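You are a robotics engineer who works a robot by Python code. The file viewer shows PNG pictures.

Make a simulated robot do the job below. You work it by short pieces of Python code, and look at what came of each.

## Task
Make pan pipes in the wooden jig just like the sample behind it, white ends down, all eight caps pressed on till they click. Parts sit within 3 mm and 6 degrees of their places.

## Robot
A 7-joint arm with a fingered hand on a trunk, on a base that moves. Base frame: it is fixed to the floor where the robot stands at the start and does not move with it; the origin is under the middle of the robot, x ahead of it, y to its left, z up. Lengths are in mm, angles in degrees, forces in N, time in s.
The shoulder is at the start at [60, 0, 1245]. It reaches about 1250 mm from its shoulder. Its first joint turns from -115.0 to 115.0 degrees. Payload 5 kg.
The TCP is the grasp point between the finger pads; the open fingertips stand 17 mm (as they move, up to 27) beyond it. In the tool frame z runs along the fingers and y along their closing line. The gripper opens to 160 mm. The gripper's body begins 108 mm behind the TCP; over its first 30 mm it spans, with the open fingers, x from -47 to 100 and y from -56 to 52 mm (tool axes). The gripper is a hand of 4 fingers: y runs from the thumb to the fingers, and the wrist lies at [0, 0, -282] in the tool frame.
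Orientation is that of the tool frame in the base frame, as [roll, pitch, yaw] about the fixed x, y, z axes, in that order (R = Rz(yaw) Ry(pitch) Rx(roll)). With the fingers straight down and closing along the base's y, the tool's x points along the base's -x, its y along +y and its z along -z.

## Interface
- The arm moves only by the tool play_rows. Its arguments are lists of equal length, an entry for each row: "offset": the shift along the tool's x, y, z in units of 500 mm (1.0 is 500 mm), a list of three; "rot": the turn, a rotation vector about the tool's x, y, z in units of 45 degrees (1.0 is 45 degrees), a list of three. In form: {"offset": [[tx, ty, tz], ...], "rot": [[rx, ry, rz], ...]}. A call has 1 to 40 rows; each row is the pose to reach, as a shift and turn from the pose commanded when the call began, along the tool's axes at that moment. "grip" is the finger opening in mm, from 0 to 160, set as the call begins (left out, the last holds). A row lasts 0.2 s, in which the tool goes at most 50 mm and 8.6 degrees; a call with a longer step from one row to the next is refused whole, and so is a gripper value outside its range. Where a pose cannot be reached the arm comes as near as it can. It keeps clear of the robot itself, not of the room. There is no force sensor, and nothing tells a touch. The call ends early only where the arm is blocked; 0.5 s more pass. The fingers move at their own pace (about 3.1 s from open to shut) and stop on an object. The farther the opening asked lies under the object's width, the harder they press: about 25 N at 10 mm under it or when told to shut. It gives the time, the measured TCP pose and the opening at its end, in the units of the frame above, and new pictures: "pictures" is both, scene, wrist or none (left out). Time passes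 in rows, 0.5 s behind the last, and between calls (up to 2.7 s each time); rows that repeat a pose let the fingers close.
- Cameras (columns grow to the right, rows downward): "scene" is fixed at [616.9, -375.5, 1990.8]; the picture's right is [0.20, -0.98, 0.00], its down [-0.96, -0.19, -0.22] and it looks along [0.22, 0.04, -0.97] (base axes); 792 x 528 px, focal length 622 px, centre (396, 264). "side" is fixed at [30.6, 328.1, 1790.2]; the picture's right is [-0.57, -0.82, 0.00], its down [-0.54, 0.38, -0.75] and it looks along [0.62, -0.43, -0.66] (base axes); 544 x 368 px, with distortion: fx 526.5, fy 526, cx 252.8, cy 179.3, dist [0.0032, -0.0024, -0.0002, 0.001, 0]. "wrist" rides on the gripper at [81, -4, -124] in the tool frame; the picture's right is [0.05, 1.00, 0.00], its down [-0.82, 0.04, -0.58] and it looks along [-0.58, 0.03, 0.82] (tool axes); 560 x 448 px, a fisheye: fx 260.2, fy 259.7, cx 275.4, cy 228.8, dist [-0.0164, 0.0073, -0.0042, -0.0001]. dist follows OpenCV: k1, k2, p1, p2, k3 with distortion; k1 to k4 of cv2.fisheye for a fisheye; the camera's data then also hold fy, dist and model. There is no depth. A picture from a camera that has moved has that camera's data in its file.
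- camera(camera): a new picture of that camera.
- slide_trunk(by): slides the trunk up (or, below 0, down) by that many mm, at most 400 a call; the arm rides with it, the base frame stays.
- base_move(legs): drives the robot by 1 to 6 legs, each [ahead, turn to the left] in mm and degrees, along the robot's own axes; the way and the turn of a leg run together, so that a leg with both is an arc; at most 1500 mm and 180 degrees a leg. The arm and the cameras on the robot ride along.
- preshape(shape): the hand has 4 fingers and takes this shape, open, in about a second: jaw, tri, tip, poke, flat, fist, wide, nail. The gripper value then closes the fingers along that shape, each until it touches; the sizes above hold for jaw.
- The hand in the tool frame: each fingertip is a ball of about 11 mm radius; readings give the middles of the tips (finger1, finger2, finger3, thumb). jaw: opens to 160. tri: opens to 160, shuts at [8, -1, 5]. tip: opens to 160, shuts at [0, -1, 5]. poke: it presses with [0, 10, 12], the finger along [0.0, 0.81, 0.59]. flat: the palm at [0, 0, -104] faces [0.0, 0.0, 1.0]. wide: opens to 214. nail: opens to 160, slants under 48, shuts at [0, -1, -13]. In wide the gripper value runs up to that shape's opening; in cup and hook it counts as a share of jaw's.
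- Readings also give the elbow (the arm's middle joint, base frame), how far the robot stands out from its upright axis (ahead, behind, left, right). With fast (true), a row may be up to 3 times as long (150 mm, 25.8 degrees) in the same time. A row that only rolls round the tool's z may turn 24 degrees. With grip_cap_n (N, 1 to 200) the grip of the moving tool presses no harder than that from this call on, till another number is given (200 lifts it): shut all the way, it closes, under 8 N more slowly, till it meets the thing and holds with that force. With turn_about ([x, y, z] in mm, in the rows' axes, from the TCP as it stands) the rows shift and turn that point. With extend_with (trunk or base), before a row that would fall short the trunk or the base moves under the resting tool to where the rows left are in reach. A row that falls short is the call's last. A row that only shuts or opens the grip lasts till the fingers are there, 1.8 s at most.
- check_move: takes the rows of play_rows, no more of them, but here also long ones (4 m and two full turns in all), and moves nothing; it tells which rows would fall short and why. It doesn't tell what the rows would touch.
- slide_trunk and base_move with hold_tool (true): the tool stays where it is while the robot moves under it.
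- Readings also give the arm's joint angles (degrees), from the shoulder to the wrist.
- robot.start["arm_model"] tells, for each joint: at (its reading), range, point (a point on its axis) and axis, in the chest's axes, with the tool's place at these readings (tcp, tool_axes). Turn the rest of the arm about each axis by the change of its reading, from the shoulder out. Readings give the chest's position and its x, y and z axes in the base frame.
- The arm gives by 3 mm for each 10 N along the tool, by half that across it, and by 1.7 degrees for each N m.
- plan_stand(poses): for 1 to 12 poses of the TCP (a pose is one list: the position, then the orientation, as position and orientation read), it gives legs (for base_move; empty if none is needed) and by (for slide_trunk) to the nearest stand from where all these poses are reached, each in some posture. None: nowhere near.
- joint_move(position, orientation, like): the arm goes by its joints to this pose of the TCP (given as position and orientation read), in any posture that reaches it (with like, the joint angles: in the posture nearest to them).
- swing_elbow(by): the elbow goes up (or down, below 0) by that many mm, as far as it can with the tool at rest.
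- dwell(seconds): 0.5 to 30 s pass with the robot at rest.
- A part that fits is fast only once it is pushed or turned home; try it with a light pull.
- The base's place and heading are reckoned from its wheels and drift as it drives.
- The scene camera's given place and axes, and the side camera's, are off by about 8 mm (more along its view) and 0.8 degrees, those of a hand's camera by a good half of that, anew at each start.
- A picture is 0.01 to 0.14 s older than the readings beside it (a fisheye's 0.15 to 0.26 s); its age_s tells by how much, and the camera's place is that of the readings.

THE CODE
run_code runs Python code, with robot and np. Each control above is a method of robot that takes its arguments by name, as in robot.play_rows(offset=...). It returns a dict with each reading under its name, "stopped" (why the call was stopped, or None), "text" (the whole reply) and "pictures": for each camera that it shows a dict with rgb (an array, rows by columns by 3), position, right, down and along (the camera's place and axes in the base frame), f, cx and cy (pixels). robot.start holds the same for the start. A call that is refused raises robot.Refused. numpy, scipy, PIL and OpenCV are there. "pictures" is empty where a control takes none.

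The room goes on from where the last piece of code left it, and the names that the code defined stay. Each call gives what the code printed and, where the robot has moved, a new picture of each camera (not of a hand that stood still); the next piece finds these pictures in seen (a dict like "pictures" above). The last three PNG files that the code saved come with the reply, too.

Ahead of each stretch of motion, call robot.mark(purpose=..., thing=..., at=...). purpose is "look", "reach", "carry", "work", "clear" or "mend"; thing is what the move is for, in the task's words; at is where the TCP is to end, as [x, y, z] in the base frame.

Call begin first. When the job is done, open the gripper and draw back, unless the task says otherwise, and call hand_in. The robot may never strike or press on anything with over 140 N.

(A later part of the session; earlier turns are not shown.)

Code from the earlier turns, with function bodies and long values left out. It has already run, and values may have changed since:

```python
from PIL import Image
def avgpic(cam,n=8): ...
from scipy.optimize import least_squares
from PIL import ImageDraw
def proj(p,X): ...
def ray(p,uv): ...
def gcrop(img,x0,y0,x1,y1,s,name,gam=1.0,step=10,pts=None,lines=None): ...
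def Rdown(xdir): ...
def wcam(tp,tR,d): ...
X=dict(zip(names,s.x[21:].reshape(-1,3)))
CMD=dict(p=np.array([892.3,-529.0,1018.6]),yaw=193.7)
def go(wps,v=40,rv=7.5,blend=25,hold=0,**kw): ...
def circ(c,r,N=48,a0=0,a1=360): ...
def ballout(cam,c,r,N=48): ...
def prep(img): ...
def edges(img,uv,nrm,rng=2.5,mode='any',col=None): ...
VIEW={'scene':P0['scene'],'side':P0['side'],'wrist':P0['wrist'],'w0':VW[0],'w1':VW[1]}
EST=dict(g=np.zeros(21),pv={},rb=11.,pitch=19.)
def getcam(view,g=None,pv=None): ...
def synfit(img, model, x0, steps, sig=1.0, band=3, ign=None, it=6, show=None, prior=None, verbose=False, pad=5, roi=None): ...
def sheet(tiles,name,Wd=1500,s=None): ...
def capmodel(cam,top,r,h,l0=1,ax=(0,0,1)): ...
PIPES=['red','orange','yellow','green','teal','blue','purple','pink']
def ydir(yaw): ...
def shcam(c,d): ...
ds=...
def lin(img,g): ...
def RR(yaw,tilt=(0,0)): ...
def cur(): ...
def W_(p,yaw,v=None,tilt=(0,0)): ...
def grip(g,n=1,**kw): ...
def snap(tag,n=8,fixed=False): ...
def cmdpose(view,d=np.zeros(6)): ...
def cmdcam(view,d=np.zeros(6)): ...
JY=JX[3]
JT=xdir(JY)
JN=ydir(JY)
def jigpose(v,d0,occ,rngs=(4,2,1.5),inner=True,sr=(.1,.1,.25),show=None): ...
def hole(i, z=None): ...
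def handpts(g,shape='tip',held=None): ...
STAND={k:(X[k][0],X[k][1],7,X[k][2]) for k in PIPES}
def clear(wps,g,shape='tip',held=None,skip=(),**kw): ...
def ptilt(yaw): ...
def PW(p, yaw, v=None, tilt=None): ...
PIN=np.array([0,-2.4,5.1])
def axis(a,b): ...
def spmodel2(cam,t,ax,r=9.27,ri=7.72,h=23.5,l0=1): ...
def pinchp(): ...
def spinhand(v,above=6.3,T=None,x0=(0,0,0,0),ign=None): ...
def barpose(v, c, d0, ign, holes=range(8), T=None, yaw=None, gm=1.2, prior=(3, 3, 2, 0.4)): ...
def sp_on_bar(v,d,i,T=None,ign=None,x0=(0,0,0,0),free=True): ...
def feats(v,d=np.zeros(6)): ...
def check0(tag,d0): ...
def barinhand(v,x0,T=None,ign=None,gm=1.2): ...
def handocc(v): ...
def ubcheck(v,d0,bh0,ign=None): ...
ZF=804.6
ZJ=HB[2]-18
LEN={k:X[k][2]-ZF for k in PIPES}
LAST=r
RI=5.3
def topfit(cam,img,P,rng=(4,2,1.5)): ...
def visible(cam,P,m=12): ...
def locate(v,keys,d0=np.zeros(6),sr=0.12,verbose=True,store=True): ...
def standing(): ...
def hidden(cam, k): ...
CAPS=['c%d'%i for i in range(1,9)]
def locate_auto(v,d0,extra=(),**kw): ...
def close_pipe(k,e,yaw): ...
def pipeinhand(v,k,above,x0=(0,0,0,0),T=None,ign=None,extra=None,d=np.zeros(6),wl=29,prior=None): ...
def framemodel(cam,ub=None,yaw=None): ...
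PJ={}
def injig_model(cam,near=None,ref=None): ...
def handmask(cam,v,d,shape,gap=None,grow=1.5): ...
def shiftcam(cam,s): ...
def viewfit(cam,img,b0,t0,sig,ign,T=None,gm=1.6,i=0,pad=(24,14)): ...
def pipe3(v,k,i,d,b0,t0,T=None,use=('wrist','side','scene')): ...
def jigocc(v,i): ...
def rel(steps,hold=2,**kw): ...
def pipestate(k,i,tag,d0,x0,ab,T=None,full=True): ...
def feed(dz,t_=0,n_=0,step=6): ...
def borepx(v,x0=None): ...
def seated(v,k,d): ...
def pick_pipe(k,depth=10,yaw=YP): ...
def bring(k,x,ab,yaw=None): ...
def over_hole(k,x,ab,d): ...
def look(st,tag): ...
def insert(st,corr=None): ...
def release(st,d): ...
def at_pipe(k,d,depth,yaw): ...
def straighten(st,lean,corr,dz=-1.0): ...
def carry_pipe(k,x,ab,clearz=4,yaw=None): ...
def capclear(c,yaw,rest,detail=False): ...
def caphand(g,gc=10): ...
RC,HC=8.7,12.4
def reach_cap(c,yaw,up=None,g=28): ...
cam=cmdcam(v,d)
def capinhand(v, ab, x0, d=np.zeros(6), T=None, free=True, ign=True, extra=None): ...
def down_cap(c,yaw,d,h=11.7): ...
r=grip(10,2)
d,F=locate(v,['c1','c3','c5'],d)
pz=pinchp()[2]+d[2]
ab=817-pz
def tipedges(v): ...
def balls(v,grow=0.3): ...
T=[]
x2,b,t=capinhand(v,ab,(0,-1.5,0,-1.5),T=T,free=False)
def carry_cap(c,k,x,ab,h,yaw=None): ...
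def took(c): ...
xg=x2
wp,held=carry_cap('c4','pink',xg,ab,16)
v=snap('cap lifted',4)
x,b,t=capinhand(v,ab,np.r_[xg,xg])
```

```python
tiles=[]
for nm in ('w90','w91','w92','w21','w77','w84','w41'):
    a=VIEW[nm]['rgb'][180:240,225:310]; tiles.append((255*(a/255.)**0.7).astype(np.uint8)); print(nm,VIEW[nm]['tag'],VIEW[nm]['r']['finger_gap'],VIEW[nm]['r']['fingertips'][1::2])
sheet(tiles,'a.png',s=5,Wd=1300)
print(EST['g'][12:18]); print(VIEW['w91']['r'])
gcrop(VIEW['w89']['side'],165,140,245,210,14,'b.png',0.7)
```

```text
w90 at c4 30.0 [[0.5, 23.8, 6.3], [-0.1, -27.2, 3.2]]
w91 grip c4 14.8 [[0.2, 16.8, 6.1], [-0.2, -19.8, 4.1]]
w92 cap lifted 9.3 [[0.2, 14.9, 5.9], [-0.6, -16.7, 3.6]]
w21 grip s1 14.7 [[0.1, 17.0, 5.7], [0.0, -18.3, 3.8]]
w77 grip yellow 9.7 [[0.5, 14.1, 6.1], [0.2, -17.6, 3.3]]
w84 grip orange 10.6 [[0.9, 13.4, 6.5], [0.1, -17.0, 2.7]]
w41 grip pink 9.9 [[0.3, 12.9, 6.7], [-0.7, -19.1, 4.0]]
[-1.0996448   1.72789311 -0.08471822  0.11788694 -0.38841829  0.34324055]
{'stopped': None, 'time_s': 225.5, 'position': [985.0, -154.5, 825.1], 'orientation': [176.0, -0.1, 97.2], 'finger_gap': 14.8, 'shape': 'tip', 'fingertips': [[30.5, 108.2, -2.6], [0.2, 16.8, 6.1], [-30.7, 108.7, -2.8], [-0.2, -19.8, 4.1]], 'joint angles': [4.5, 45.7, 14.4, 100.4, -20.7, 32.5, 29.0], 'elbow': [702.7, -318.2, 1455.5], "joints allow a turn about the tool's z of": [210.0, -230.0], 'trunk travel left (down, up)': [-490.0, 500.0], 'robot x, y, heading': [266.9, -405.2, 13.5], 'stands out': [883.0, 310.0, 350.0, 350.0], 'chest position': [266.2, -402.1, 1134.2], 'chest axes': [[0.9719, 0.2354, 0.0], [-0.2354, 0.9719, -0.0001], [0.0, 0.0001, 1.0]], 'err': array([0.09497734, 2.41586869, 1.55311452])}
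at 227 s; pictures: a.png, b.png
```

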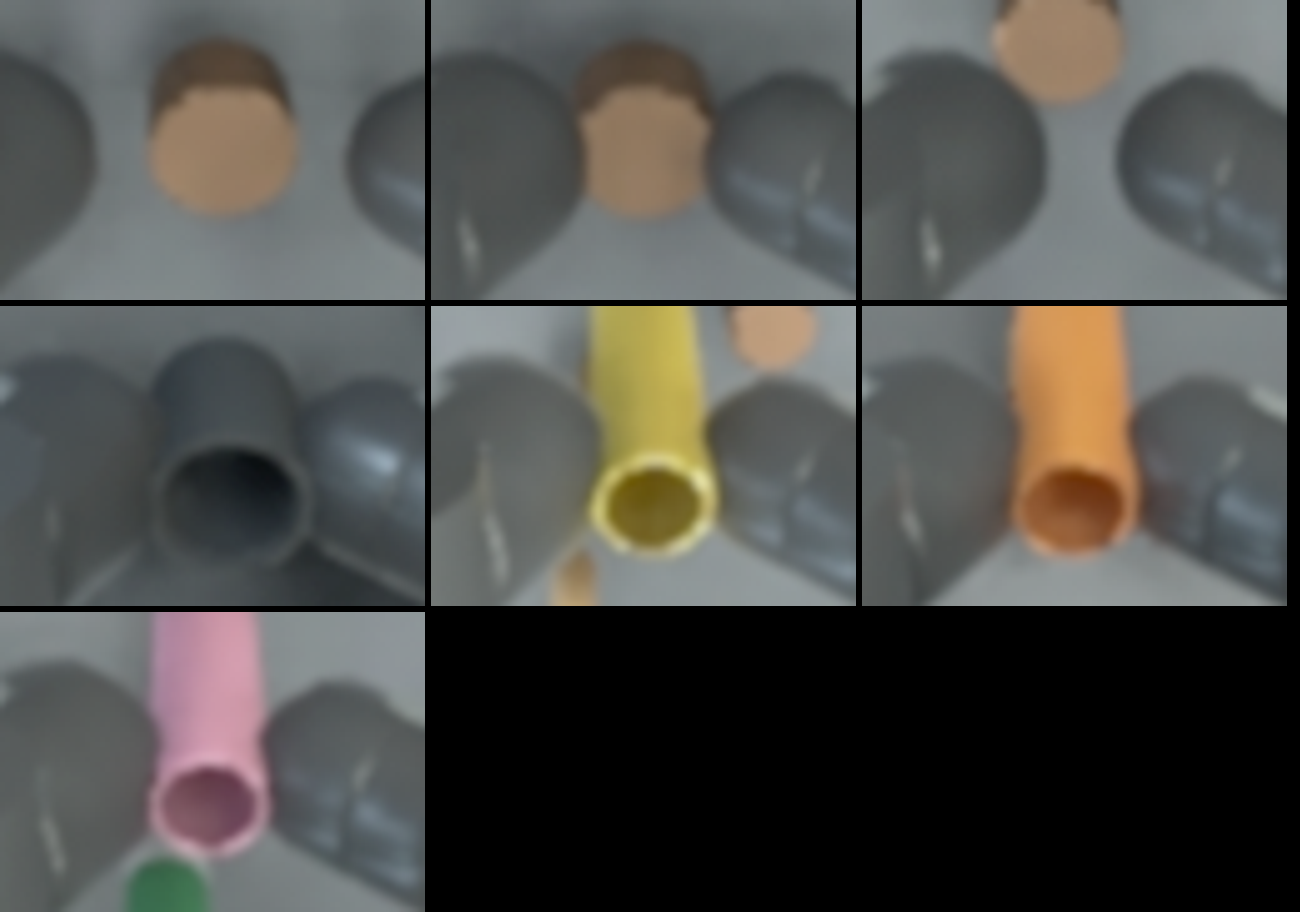

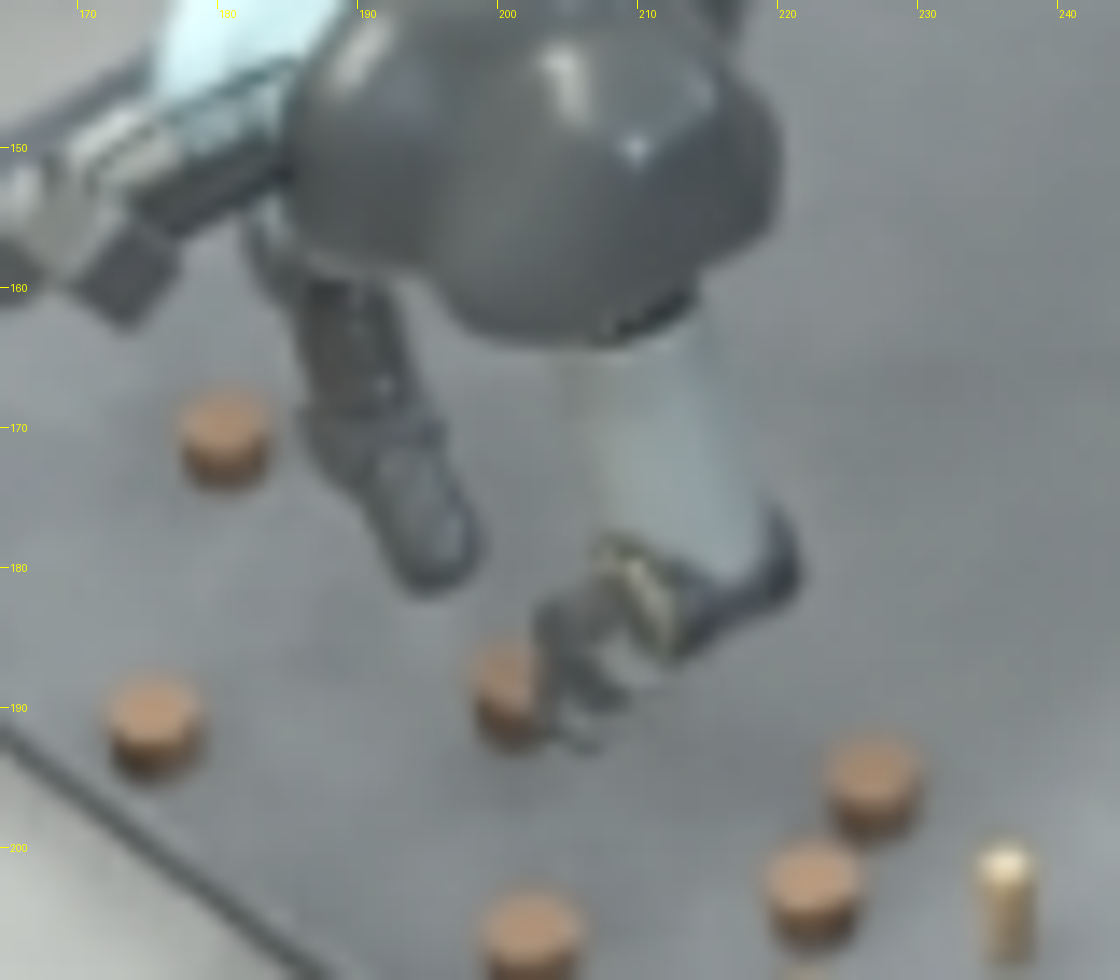

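```python
def ballpix(v):
    # finger ball centre in the wrist picture
    img=VIEW[v]['rgb']; t=np.linspace(0,2*np.pi,48,endpoint=False); U=np.stack([np.cos(t),np.sin(t)],1)
    g=VIEW[v]['r']['finger_gap']; c=np.array([312.3+(g-30)*0.9,212.]); r_=18.3; a=np.radians(np.linspace(110,265,32)); N=np.stack([np.cos(a),np.sin(a)],1); im=prep(img)
    for rg in(4,2,1.5):
        dd,wt=edges(im,c+r_*N,N,rg,'dark',None); wt=np.sqrt(np.clip(wt/np.percentile(wt,60),0,1))
        s=least_squares(lambda x:np.r_[wt*(N@x[:2]+x[2]-dd),0.3*(r_+x[2]-18.3)],np.zeros(3),loss='soft_l1',f_scale=.3); c=c+s.x[:2]; r_+=s.x[2]
    return c,r_
tiles=[]
for nm,i in(('w52',6),('w59',5),('w67',4),('w74',3),('w89',None)):
    if i is None: d_=EST['pv'][nm]; c2=shcam(getcam('side'),ds)
    else: d_=jigpose(nm,np.array([1,-.7,.5,0,0,0]),jigocc(nm,i),rngs=(3,1.5)); c2=shiftcam(shcam(getcam('side'),ds),(-0.1,0.4))
    cam=cmdcam(nm,d_); c,r_=ballpix(nm); rr_=ray(cam,c[None])[0] if True else None; rr_=rr_/np.linalg.norm(rr_); tp,tR=cmdpose(nm,d_)
    o=tR.T@(cam['position']-tp); w=tR.T@rr_; s0=(6-o[2])/w[2]; print(nm,c.round(2),round(r_,2),'tool pos at z=6',(o+s0*w).round(2),'dist',round(s0,1),'radius',round(r_*s0/260,2))
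    L_=[proj(c2,ballout(c2,cam['position']+(s0-e)*rr_,10.7,30)) for e in(0,6)]; u=L_[0].mean(0).astype(int)
    gcrop(VIEW[nm]['side'],u[0]-14,u[1]-14,u[0]+14,u[1]+14,16,'t.png',0.7,step=0,lines=L_[:1]); im=Image.open('t.png'); dr=ImageDraw.Draw(im); dr.line([((p[0]-u[0]+14.5)*16,(p[1]-u[1]+14.5)*16) for p in L_[1]],fill=(255,0,0)); tiles.append(np.array(im.convert('RGB')))
sheet(tiles,'a.png',s=1,Wd=1400)
```

```text
w52 [314.   211.96] 17.51 tool pos at z=6 [ 0.08 24.13  6.  ] dist 154.8 radius 10.43
w59 [314.62 212.53] 17.57 tool pos at z=6 [-0.29 24.55  6.  ] dist 155.0 radius 10.47
w67 [314.67 212.38] 17.56 tool pos at z=6 [-0.19 24.57  6.  ] dist 155.0 radius 10.47
w74 [313.82 212.42] 17.44 tool pos at z=6 [-0.24 24.06  6.  ] dist 154.9 radius 10.39
w89 [311.42 212.25] 17.68 tool pos at z=6 [-0.2  22.61  6.  ] dist 154.7 radius 10.52
at 227 s; pictures: t.png, a.png
```

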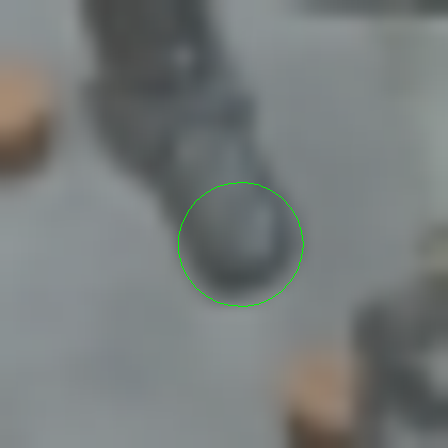

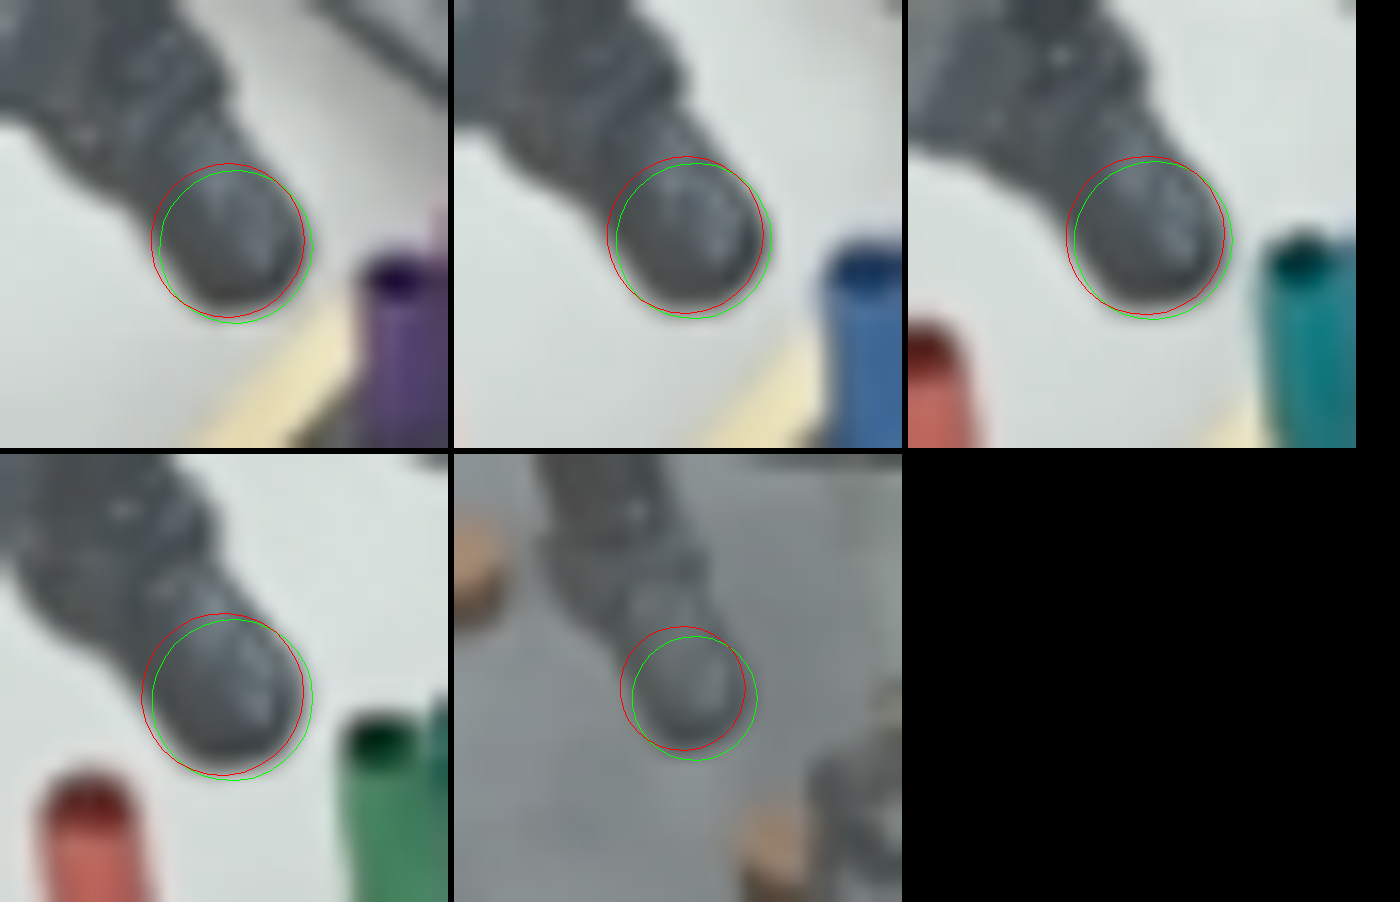

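```python
for nm in VIEW:
    r=VIEW[nm].get('r') if isinstance(VIEW[nm],dict) else None
    if r and 'fingertips' in r and r['finger_gap']>33: print(nm,VIEW[nm].get('tag'),r.get('shape'),r['finger_gap'],r['fingertips'])
S0=robot.start; print(S0['fingertips'],S0['finger_gap'])
camT=wcam(np.zeros(3),np.eye(3),EST['g'][12:18]); print(camT['position'])
img=S0['pictures']['wrist']['rgb']
L_=[proj(camT,ballout(camT,np.array(c_,float),r_,30)) for c_,r_ in(([30,91,6],10.5),([0,91,6],10.5),([-30,91,6],10.5),([0,-93,4],12))]
gcrop(img,90,160,200,260,7,'a.png',0.6,lines=L_); gcrop(img,360,140,480,290,7,'b.png',0.6,lines=L_)
d92,F=locate('w92',['c1','c3','c5'],np.array([1.5,-1.5,-2,0,0,0]),store=False)
```

```text
w1 overB jaw 55.8 [[30.4, 37.0, 6.2], [0.2, 36.8, 5.6], [-29.9, 37.4, 5.7], [0.0, -42.3, 4.0]]
w2 atB jaw 34.5 [[29.8, 26.7, 6.6], [0.8, 26.3, 5.2], [-30.0, 25.5, 6.2], [-0.6, -27.2, 3.0]]
w10 over s2 tip 33.2 [[30.1, 122.0, -13.6], [-0.7, 27.4, 5.8], [-29.6, 125.1, -14.0], [-0.4, -30.8, 3.8]]
w11 over s2 again tip 33.2 [[30.1, 122.0, -13.6], [-0.7, 27.4, 5.8], [-29.6, 125.1, -14.0], [-0.4, -30.8, 3.8]]
w25 over A jaw 38.3 [[30.0, 28.8, 5.9], [0.2, 28.9, 5.9], [-30.0, 28.9, 6.4], [0.2, -32.8, 4.3]]
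w30 over red tip 34.8 [[30.1, 121.6, -10.1], [-0.7, 26.7, 5.4], [-30.5, 125.4, -15.5], [0.0, -29.7, 4.2]]
w31 at red tip 34.8 [[29.5, 121.1, -11.8], [-0.7, 26.7, 5.4], [-30.5, 125.4, -15.5], [0.0, -29.7, 4.2]]
[[30.3, 89.7, 6.3], [-0.7, 90.3, 7.0], [-29.8, 89.3, 7.4], [0.2, -92.4, 3.9]] 160.1
[  79.9003552    -2.07210689 -123.98471822]
w92 offset [ 1.34 -1.39 -0.69  0.   -0.04  0.12] {'c1': [0.2, 0.1], 'c3': [-0.3, -0.2], 'c5': [0.2, 0.1]}
at 227 s; pictures: a.png, b.png
```

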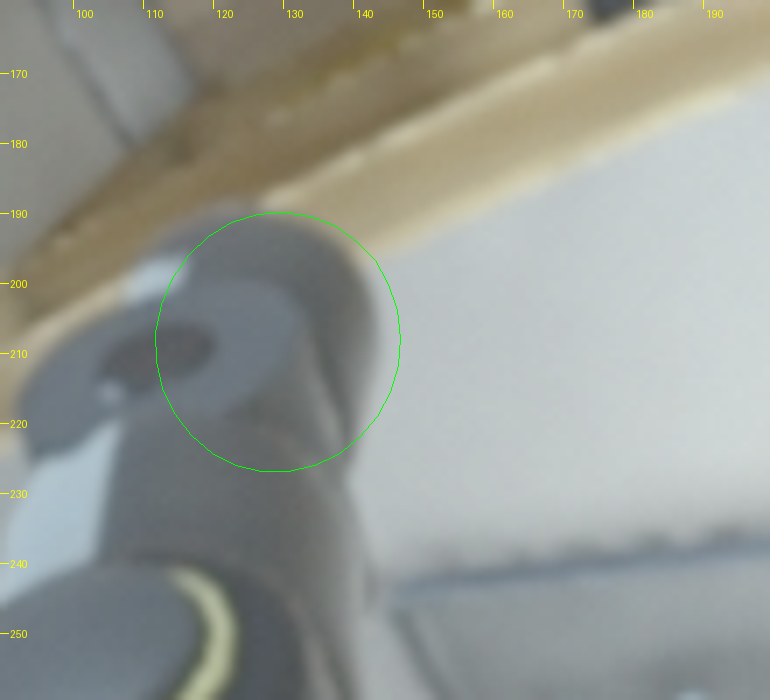

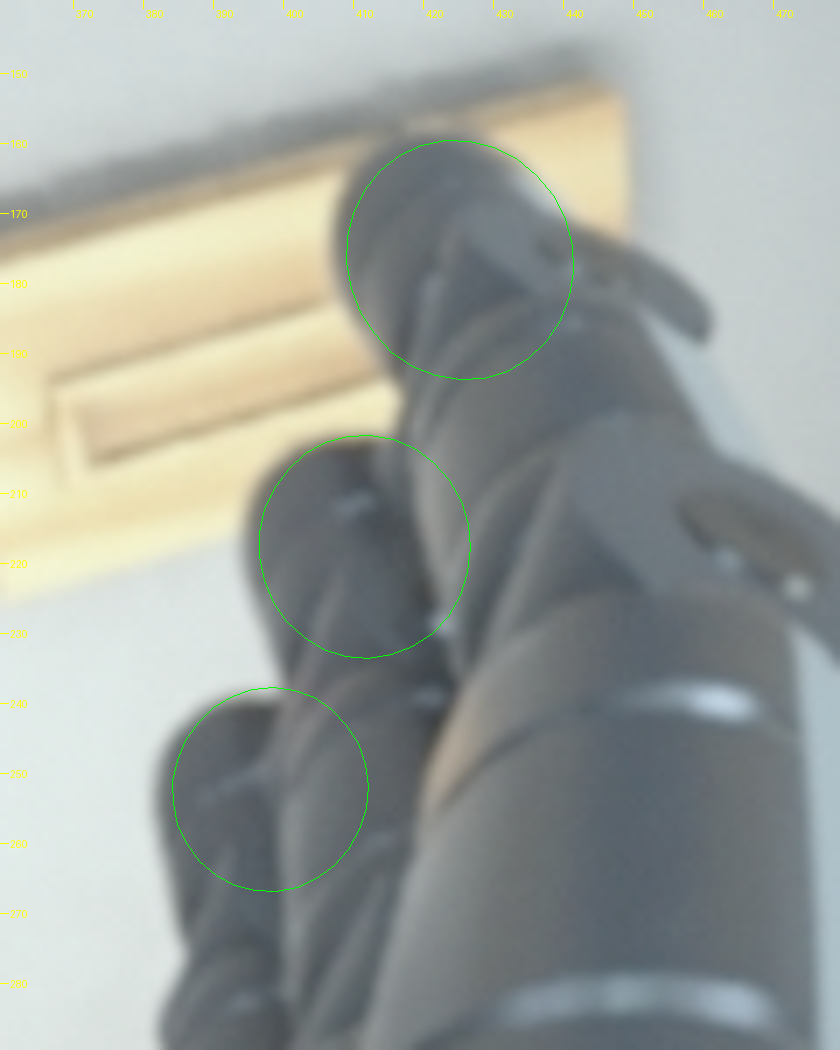

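```python
HOFF=np.array([2.7,0,-4.3]); PIN0=np.array(PIN,float); PIN=PIN0+HOFF
_hp=handpts; _ch=caphand
def handpts(g,shape='tip',held=None):
    H=_hp(g,shape); H[:,:3]+=HOFF
    return H if held is None else np.vstack([H,np.array(held,float)])
def caphand(g,gc=10):
    H=_ch(g,gc); H[:,:3]+=HOFF; return H
cam=cmdcam('w92',d92); x_,sd,rms=synfit(lin(VIEW['w92']['rgb'],1.3),lambda x:capmodel(cam,[x[0],x[1],817.],RC,HC),X['c4'][:2]+[-2.5,0],[.4,.4],band=2,sig=1,it=12,ign=np.mgrid[:448,:560][0]>194); print('cap moved',(x_-X['c4'][:2]).round(2),sd,rms)
X['c4'][:2]=x_
def balls(v,grow=0.3):
    if VIEW[v]['r']['finger_gap']>22: return []
    uL,uR=VIEW[v].get('edges') or tipedges(v); t=np.linspace(0,2*np.pi,40,endpoint=False); U=np.stack([np.cos(t),np.sin(t)],1)
    return [(np.array([uL-20.5,211.])+(20.5+grow)*U,255),(np.array([uR+17.6,212.])+(17.6+grow)*U,255)]
def at_cap(c,d):
    v=snap('at '+c); ks=[k for k in CAPS if k!=c and visible(cmdcam(v,d),X[k]) and np.linalg.norm(X[k]-X[c])<200]+[c]; d,F=locate(v,ks,d,store=False); pz=pinchp()[2]+d[2]; ab=817-pz; T=[]
    x,b,t=capinhand(v,ab,(0,0,0,0),T=T,free=False); print('pinch over floor',round(pz-ZF,2)); sheet(T,'a.png',s=6); return v,d,x,ab
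d=np.array([1.4,-1.5,-0.9,0,0,0.1]); g=np.r_[X['c4'][:2],ZF+11.5]-d[:3]+ydir(97)*0.6
robot.mark(purpose='mend',thing='cap',at=PW(g,97)[0][:3].tolist())
go([PW(g+[0,0,17],97,7),PW(g,97,6)],hold=2,blend=6,grip=30)
v,d,x,ab=at_cap('c4',d)
```

```text
cap moved [-2.41 -1.14] [0.05552162 0.0588331 ] 2.3188571577363803
t 228.9 cmd [ 984.  -160.7  818.    97.     0.5   -3.9] err [-0.4  2.   6.1] [0.1 0.4 0.2] gap 29.6 rows 8 
view w93 at c4 cam-tcp minus cmd [-0.07  2.77  5.17] rot [0.1  0.47 0.33]
w93 offset [ 0.03 -0.67  4.52  0.    0.08  0.18] {'c1': [-0.3, 0.1], 'c2': [0.3, -0.5], 'c3': [0.3, -0.2], 'c5': [0.1, 0.1], 'c6': [-2.5, -2.9], 'c7': [0.2, 1.0], 'c4': [-0.0, 0.6]}
cap top [-0.44  0.64] bottom [] [0.03 0.03] 1.8
pinch over floor 16.92
at 229 s; pictures: scene, wrist, side, a.png
```

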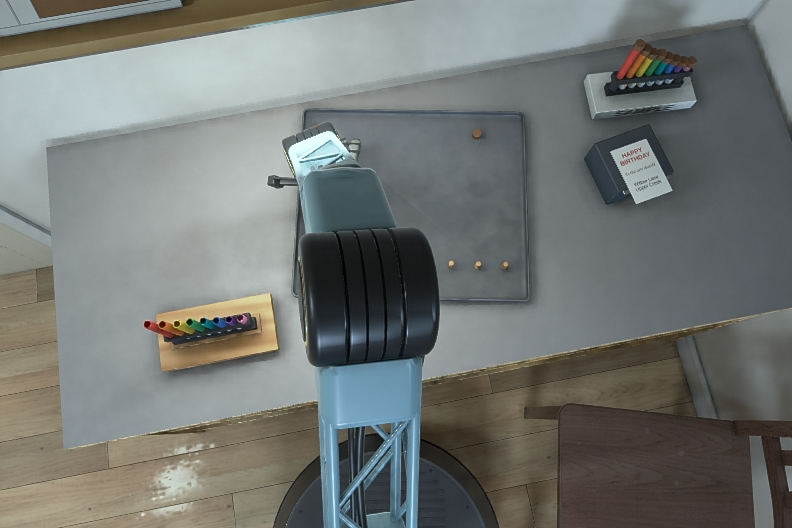

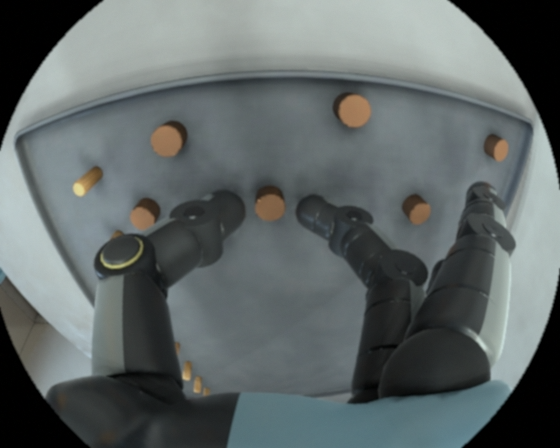

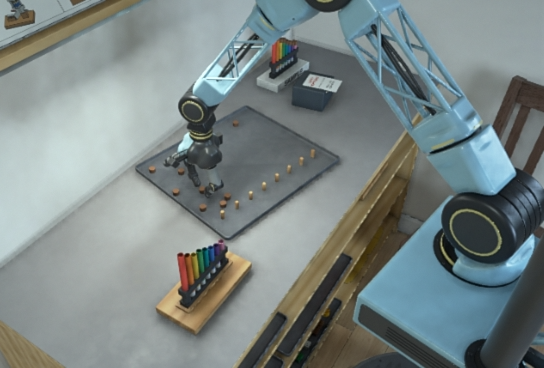

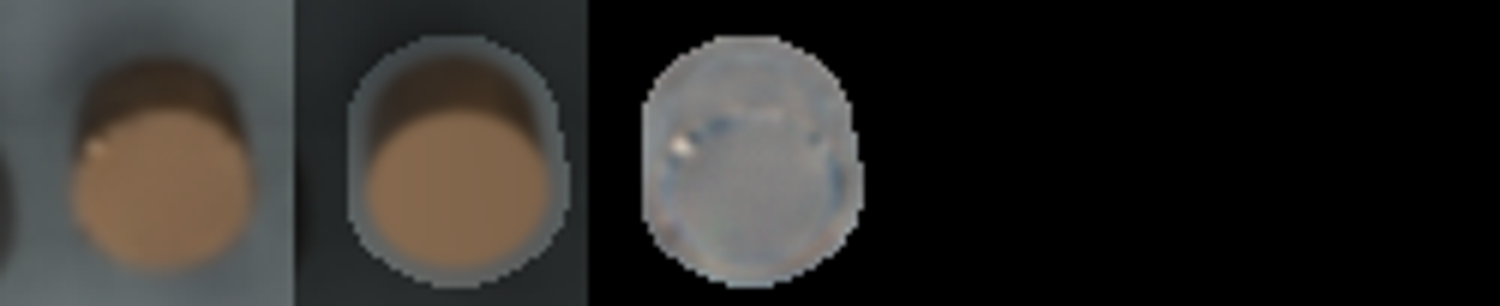

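```python
def fitball(img,c3,r,a0,a1,cam=camT):
    im=prep(img); c3=np.array(c3,float); out=proj(cam,ballout(cam,c3,r,180)); c=out.mean(0); ang=np.degrees(np.arctan2(*(out-c).T[::-1]))%360; sel=(ang>=a0)&(ang<=a1)
    P=out[sel]; N=(P-c)/np.linalg.norm(P-c,axis=1)[:,None]; sh=np.zeros(3)
    for rg in(5,3,2):
        dd,wt=edges(im,P+sh[:2]+sh[2]*N,N,rg,'dark',None); wt=np.sqrt(np.clip(wt/np.percentile(wt,60),0,1))
        s=least_squares(lambda x:np.r_[wt*(N@x[:2]+x[2]-dd),30*(sh[2]+x[2])],np.zeros(3),loss='soft_l1',f_scale=.3); sh+=s.x
    return proj(cam,c3)[0]+sh[:2],P+sh[:2]+sh[2]*N
tiles=[]
for nm in('w1','w2','w25'):
    ft=np.array(VIEW[nm]['r']['fingertips']); y=ft[:3,1].mean(); img=VIEW[nm]['rgb']; U=[];L_=[]
    for x_ in(30,0,-30):
        u,l=fitball(img,(x_,y-1,6),10.45,170,255); U.append(u); L_.append(l[np.argsort(np.arctan2(*(l-u).T[::-1])%(2*np.pi))])
    U=np.array(U); s=least_squares(lambda e:(proj(camT,np.array([[x_,y,6] for x_ in(30,0,-30)])+e)-U).ravel(),np.zeros(3)); print(nm,'hand offset',s.x.round(2),s.fun.round(2))
    u=U[1].astype(int); gcrop(img,u[0]-35,135,u[0]+35,285,6,'t.png',0.6,lines=L_); tiles.append(np.array(Image.open('t.png').convert('RGB')))
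sheet(tiles,'a.png',s=1)
sd_=avgpic('side',8)['rgb']; gcrop(sd_,180,160,235,205,20,'b.png',0.7)
gcrop(VIEW['w93']['rgb'],140,170,380,280,6,'c.png',0.5)
```

```text
w1 hand offset [ 1.32 -1.14 -2.72] [ 0.2   0.   -0.06  0.06 -0.18 -0.08]
w2 hand offset [1.41 0.68 2.77] [ 3.5   2.84 -1.48 -5.83 -2.62  3.  ]
w25 hand offset [ 1.45 -2.19 -2.75] [-0.15  0.05  0.28 -0.12 -0.13  0.08]
at 229 s; pictures: a.png, b.png, c.png
```

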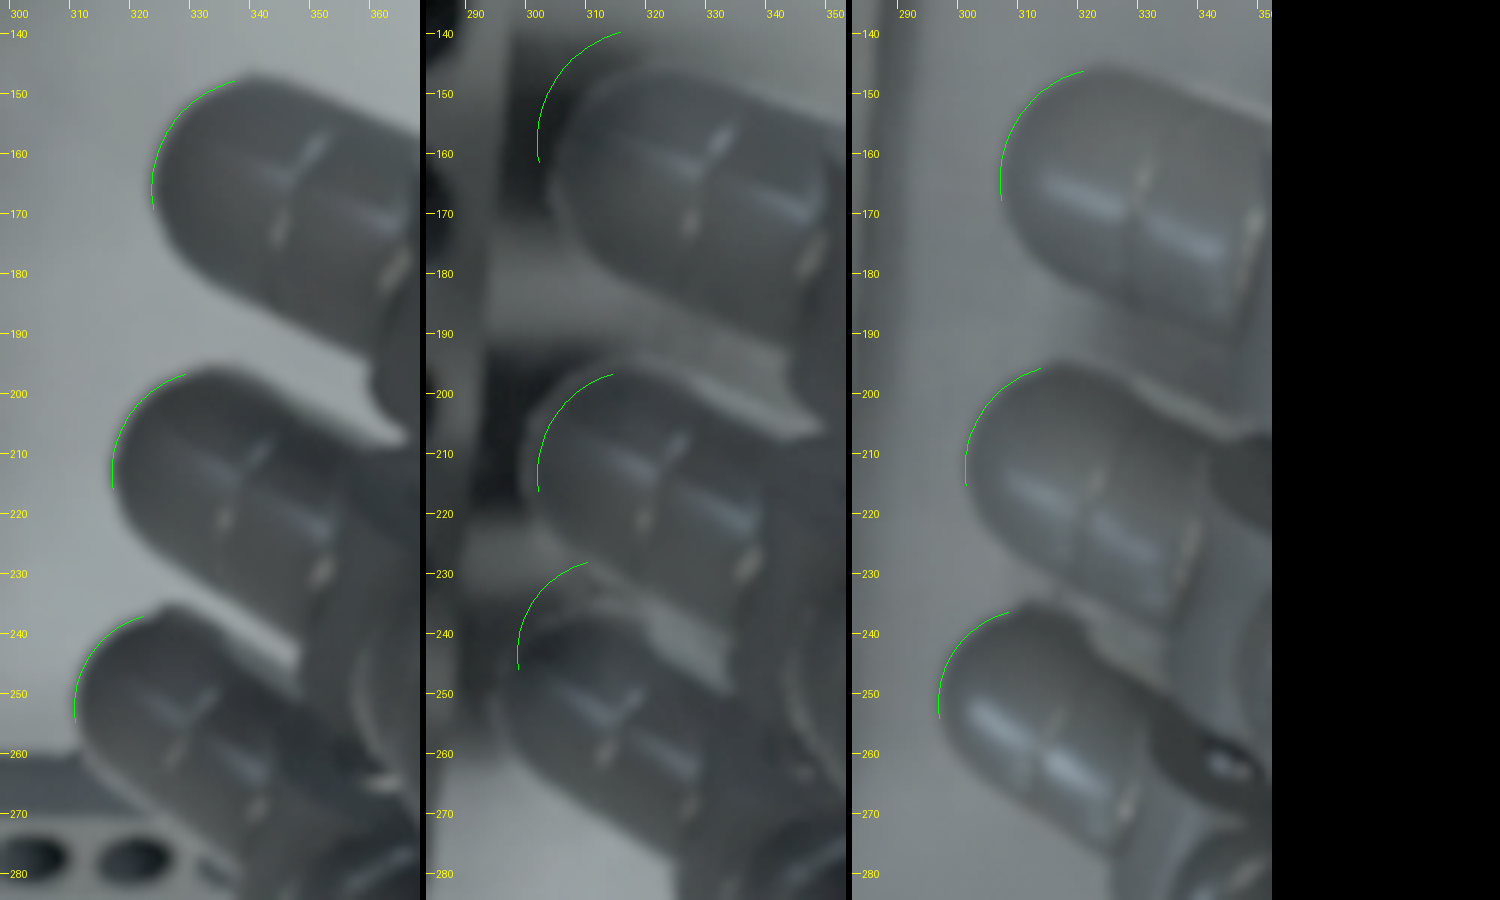

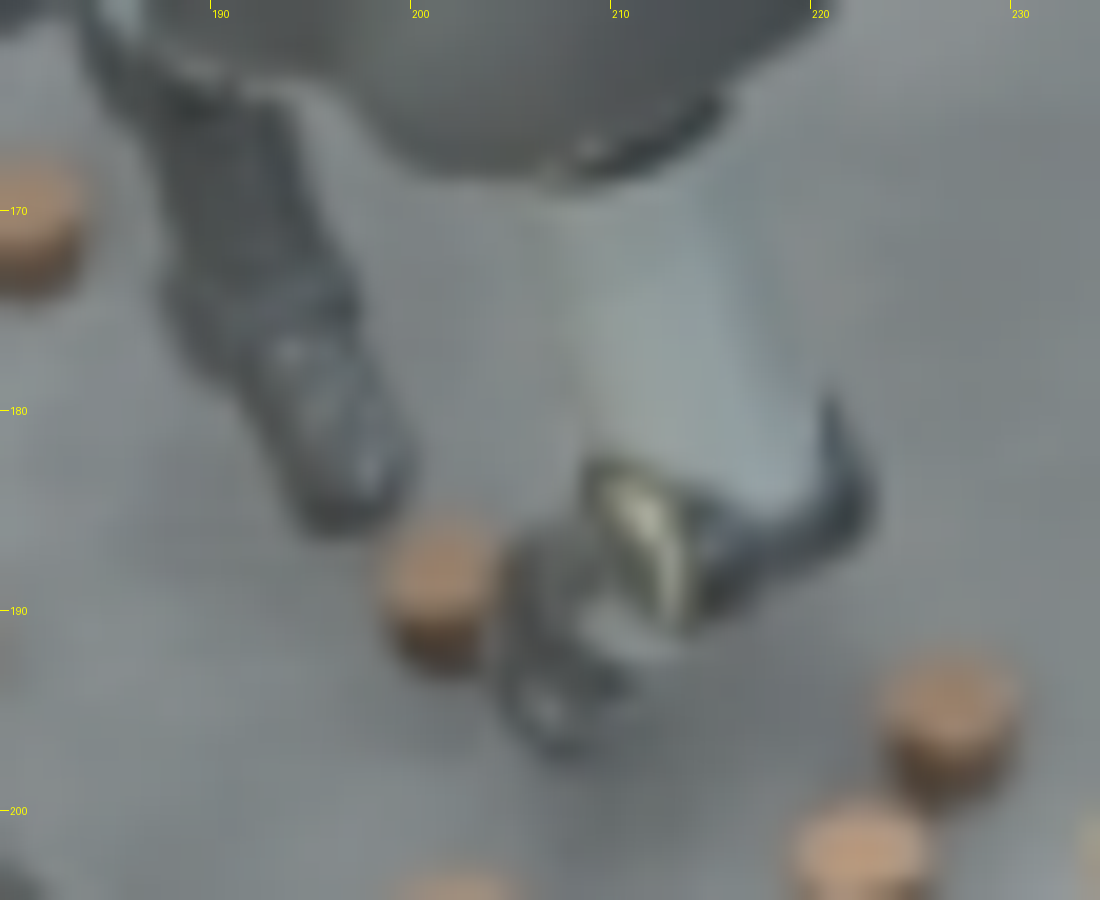

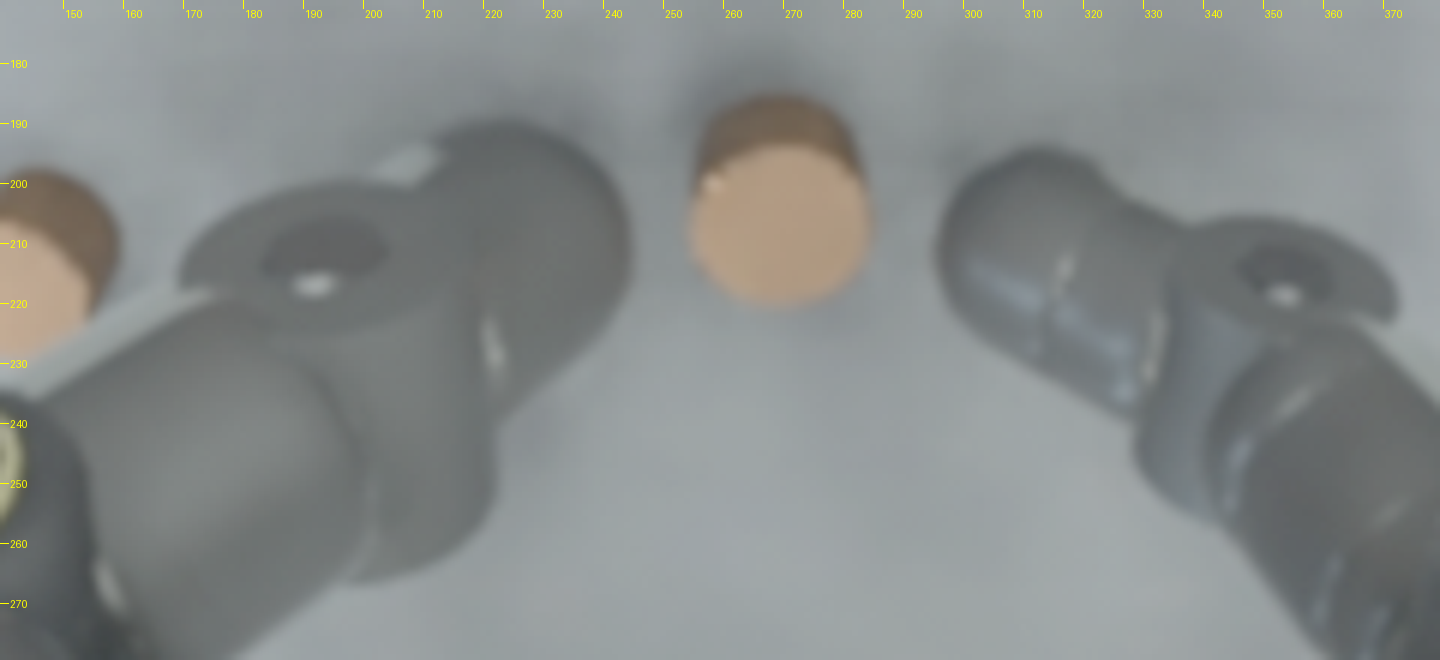

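```python
HOFF=np.array([1.4,0,-2.75]); PIN=PIN0+HOFF
robot.mark(purpose='mend',thing='cap',at=(CMD['p']+[0,0,-12]).tolist())
q=cur(); go([W_(q[:3]+[0,0,42],97,20,(0,0))])
r=robot.preshape(shape='nail'); print(r['finger_gap'],r['fingertips'])
r=grip(28,3); print(r['fingertips'])
v=snap('nail open',fixed=True)
gcrop(VIEW[v]['rgb'],140,160,400,320,6,'a.png',0.5); gcrop(VIEW[v]['side'],165,140,245,210,14,'b.png',0.7)
```

```text
t 229.9 cmd [ 984.  -160.7  860.    97.     0.     0. ] err [1.6 1.9 1.2] [ 0.  -0.1 -0.1] gap 29.7 rows 3 
160.1 [[29.6, 125.1, -14.9], [0.2, 89.7, 6.7], [-30.3, 124.5, -15.8], [-0.2, -88.3, 6.3]]
t 233.9 cmd [ 984.  -160.7  860.    97.     0.     0. ] err [1.6 1.9 0.8] [-0.   0.  -0.1] gap 30.8 rows 3 
[[29.6, 125.1, -14.9], [0.0, 24.6, -11.9], [-30.3, 124.5, -15.8], [0.1, -26.9, -14.0]]
view w94 nail open cam-tcp minus cmd [-1.4   2.83 -0.9 ] rot [-0.12  0.05 -0.01]
at 234 s; pictures: scene, wrist, side, a.png, b.png
```

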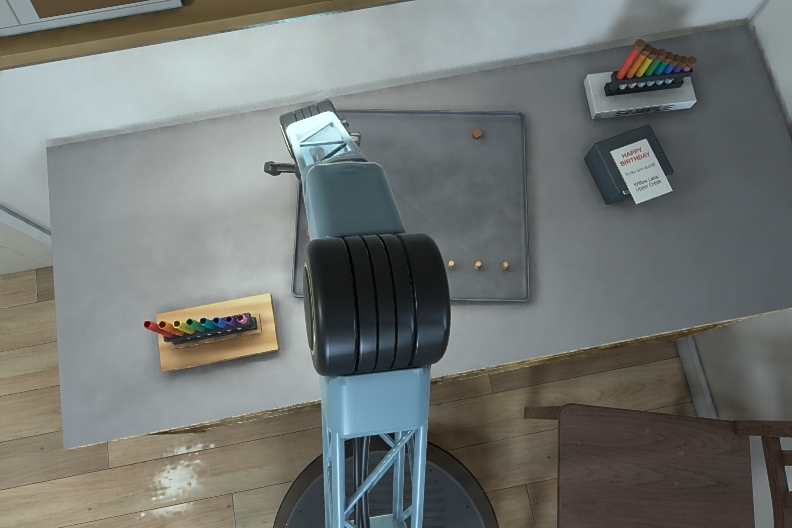

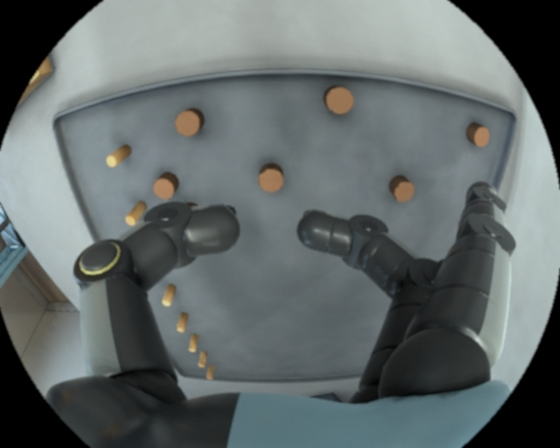

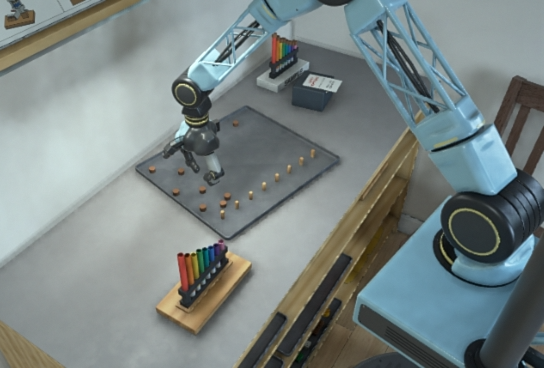

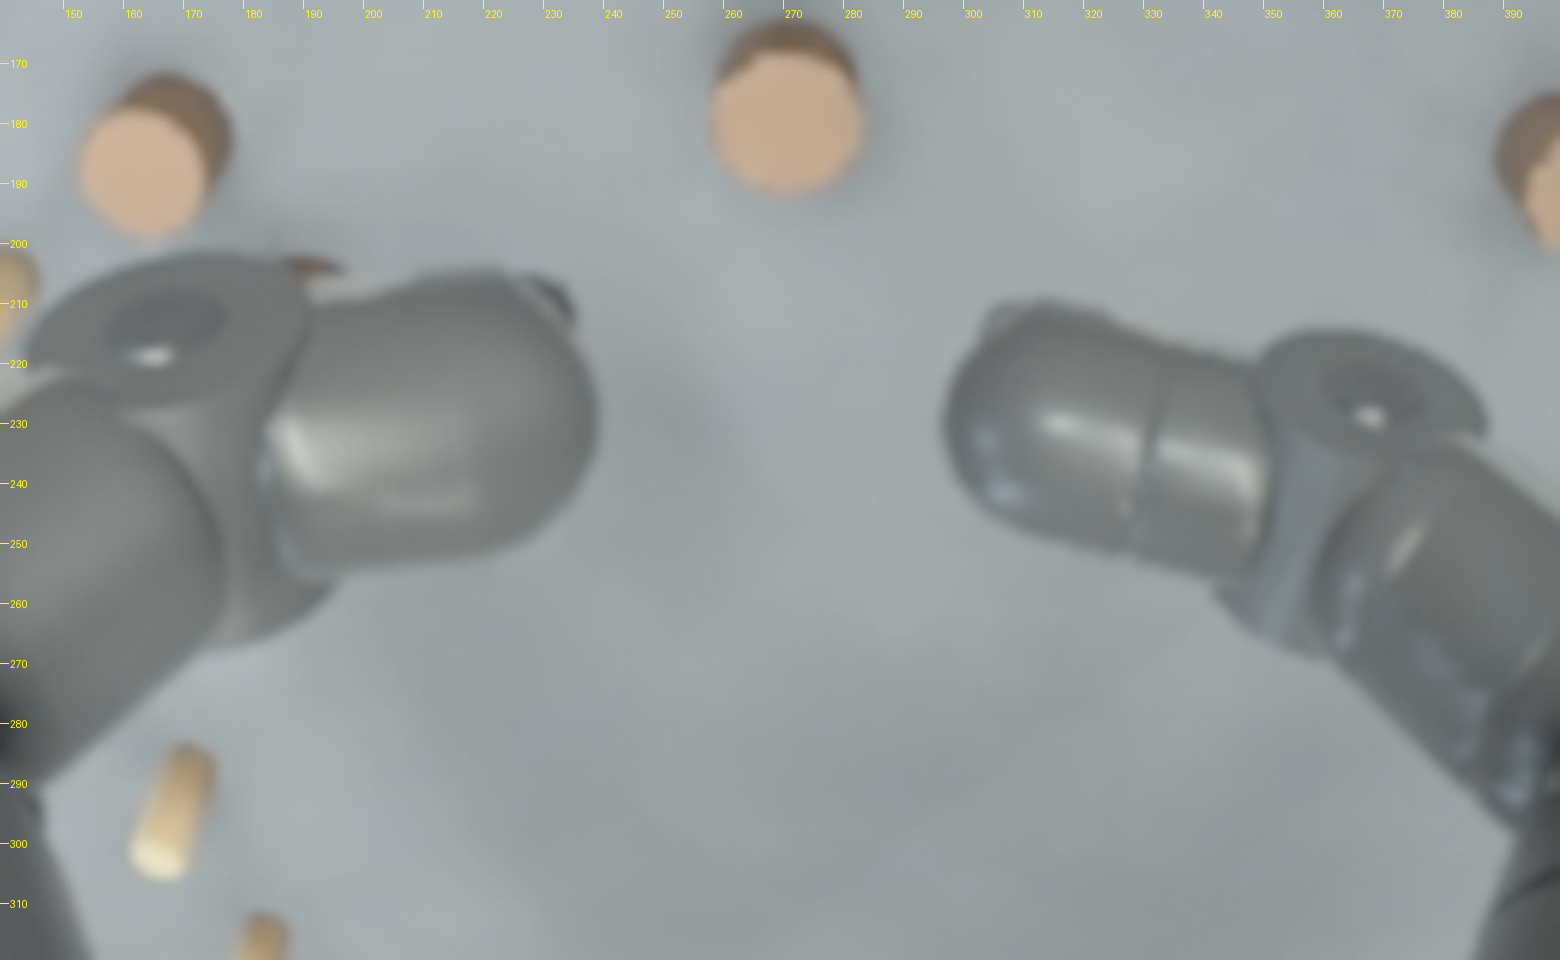

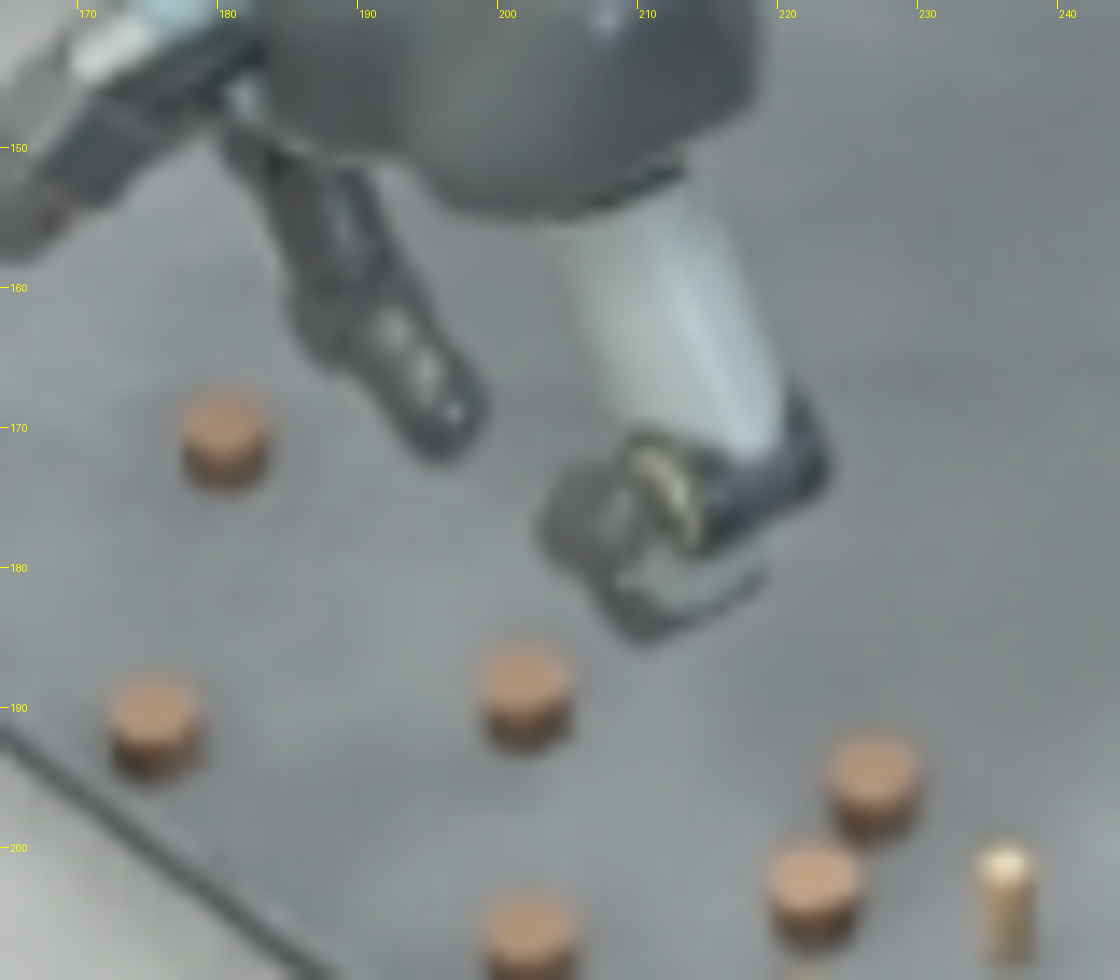

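```python
PIN=np.array([1.4,-2.4,-1.85]); ROLL=-3.9
def nailhand(g):
    P=[]
    def link(a,b,r0,r1,n=8):
        for t in np.linspace(0,1,n): P.append(np.r_[np.array(a)*(1-t)+np.array(b)*t,r0*(1-t)+r1*t])
    yf=g/2+9.5; yt=-g/2-12
    link((0,yf,-12),(0,yf+22,-22),11,11); link((0,yf+22,-22),(0,yf+58,-52),12,15); link((0,yf+58,-52),(0,42,-112),16,16)
    link((0,yt,-14),(0,yt-25,-19),12.5,13); link((0,yt-25,-19),(0,yt-52,-48),14,18); link((0,yt-52,-48),(0,-42,-112),18,18)
    for x_ in(-4,4): P+=[[x_,yf-5,0.5,1.5],[x_,yt+8,-1.2,1.5],[x_,yf+24,-22,11.5],[x_*1.3,yt-25,-19,13]]
    for x_ in(-30,30): link((x_,125,-15),(x_,100,-60),11.5,15); link((x_,100,-60),(x_,42,-112),15,15)
    for x_ in(-30,-10,10,30):
        for y_ in(-36,-12,12,36): P.append([x_,y_,-124,20])
    link((50,0,-125),(82,-4,-125),18,18); link((0,0,-170),(0,0,-282),55,55)
    P=np.array(P,float); P[:,:3]+=HOFF; return P
def handpts(g,shape='nail',held=None):
    H=nailhand(g); return H if held is None else np.vstack([H,np.array(held,float)])
d,F=locate('w94',['c1','c3','c5','c4','c2'],np.array([1.4,-1.5,-0.9,0,0,0.1]),store=False)
g=np.r_[X['c4'][:2],ZF+7.7]-np.array([*d[:2],-0.8]); wp=[PW(g+[0,0,18],97,20),PW(g,97,8)]
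clear(wp,26,blend=8)
robot.mark(purpose='mend',thing='cap',at=wp[-1][0][:3].tolist())
go(wp,hold=2,blend=8,grip=23)
def at_cap(c,d):
    v=snap('at '+c); cam=cmdcam(v,d); hm=handmask(cam,v,d,(448,560),grow=3)
    def free(k): u=proj(cam,np.vstack([circ(X[k],RC),circ(X[k]-[0,0,12],RC)])).round().astype(int); return visible(cam,X[k]) and not hm[u[:,1].clip(0,447),u[:,0].clip(0,559)].any()
    ks=[k for k in CAPS if k!=c and free(k) and np.linalg.norm(X[k]-X[c])<200]+[c]; d,F=locate(v,ks,d,store=False); pz=pinchp()[2]+d[2]; ab=817-pz; T=[]
    x,b,t=capinhand(v,ab,(0,0,0,0),T=T,free=False); print('nails over floor',round(pz-ZF,2)); sheet(T,'a.png',s=6); return v,d,x,ab
def balls(v,grow=0.3): return []
v,d,x,ab=at_cap('c4',d); print(LAST['fingertips'])
gcrop(VIEW[v]['rgb'],200,170,340,270,10,'b.png',0.55)
```

```text
w94 offset [ 0.97 -1.53 -1.38 -0.02  0.02 -0.1 ] {'c1': [-0.3, 0.2], 'c3': [0.1, -0.2], 'c5': [0.2, -0.0], 'c4': [-0.3, 0.3], 'c2': [0.2, -0.1]}
clearance {'c7': 11, 'c6': 16, 'c5': 17, 'c2': 22}
t 235.7 cmd [ 983.9 -159.5  811.4   97.     0.5   -3.9] err [-0.3  2.9  1.4] [ 0.3  0.1 -0.1] gap 23.2 rows 7 
view w95 at c4 cam-tcp minus cmd [-0.79  2.83 -0.59] rot [ 0.08  0.28 -0.02]
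w95 offset [ 1.08 -0.75 -0.89  0.    0.07 -0.15] {'c1': [-0.3, 0.2], 'c2': [0.1, -0.4], 'c3': [0.3, -0.1], 'c5': [0.0, 0.1], 'c4': [-0.3, 0.1]}
cap top [-0.63 -0.05] bottom [] [0.04 0.04] 2.0
nails over floor 7.61
[[30.9, 117.7, -9.2], [-0.4, 21.1, -12.2], [-30.3, 124.5, -15.8], [-0.2, -25.1, -14.0]]
at 236 s; pictures: scene, wrist, side, a.png, b.png
```

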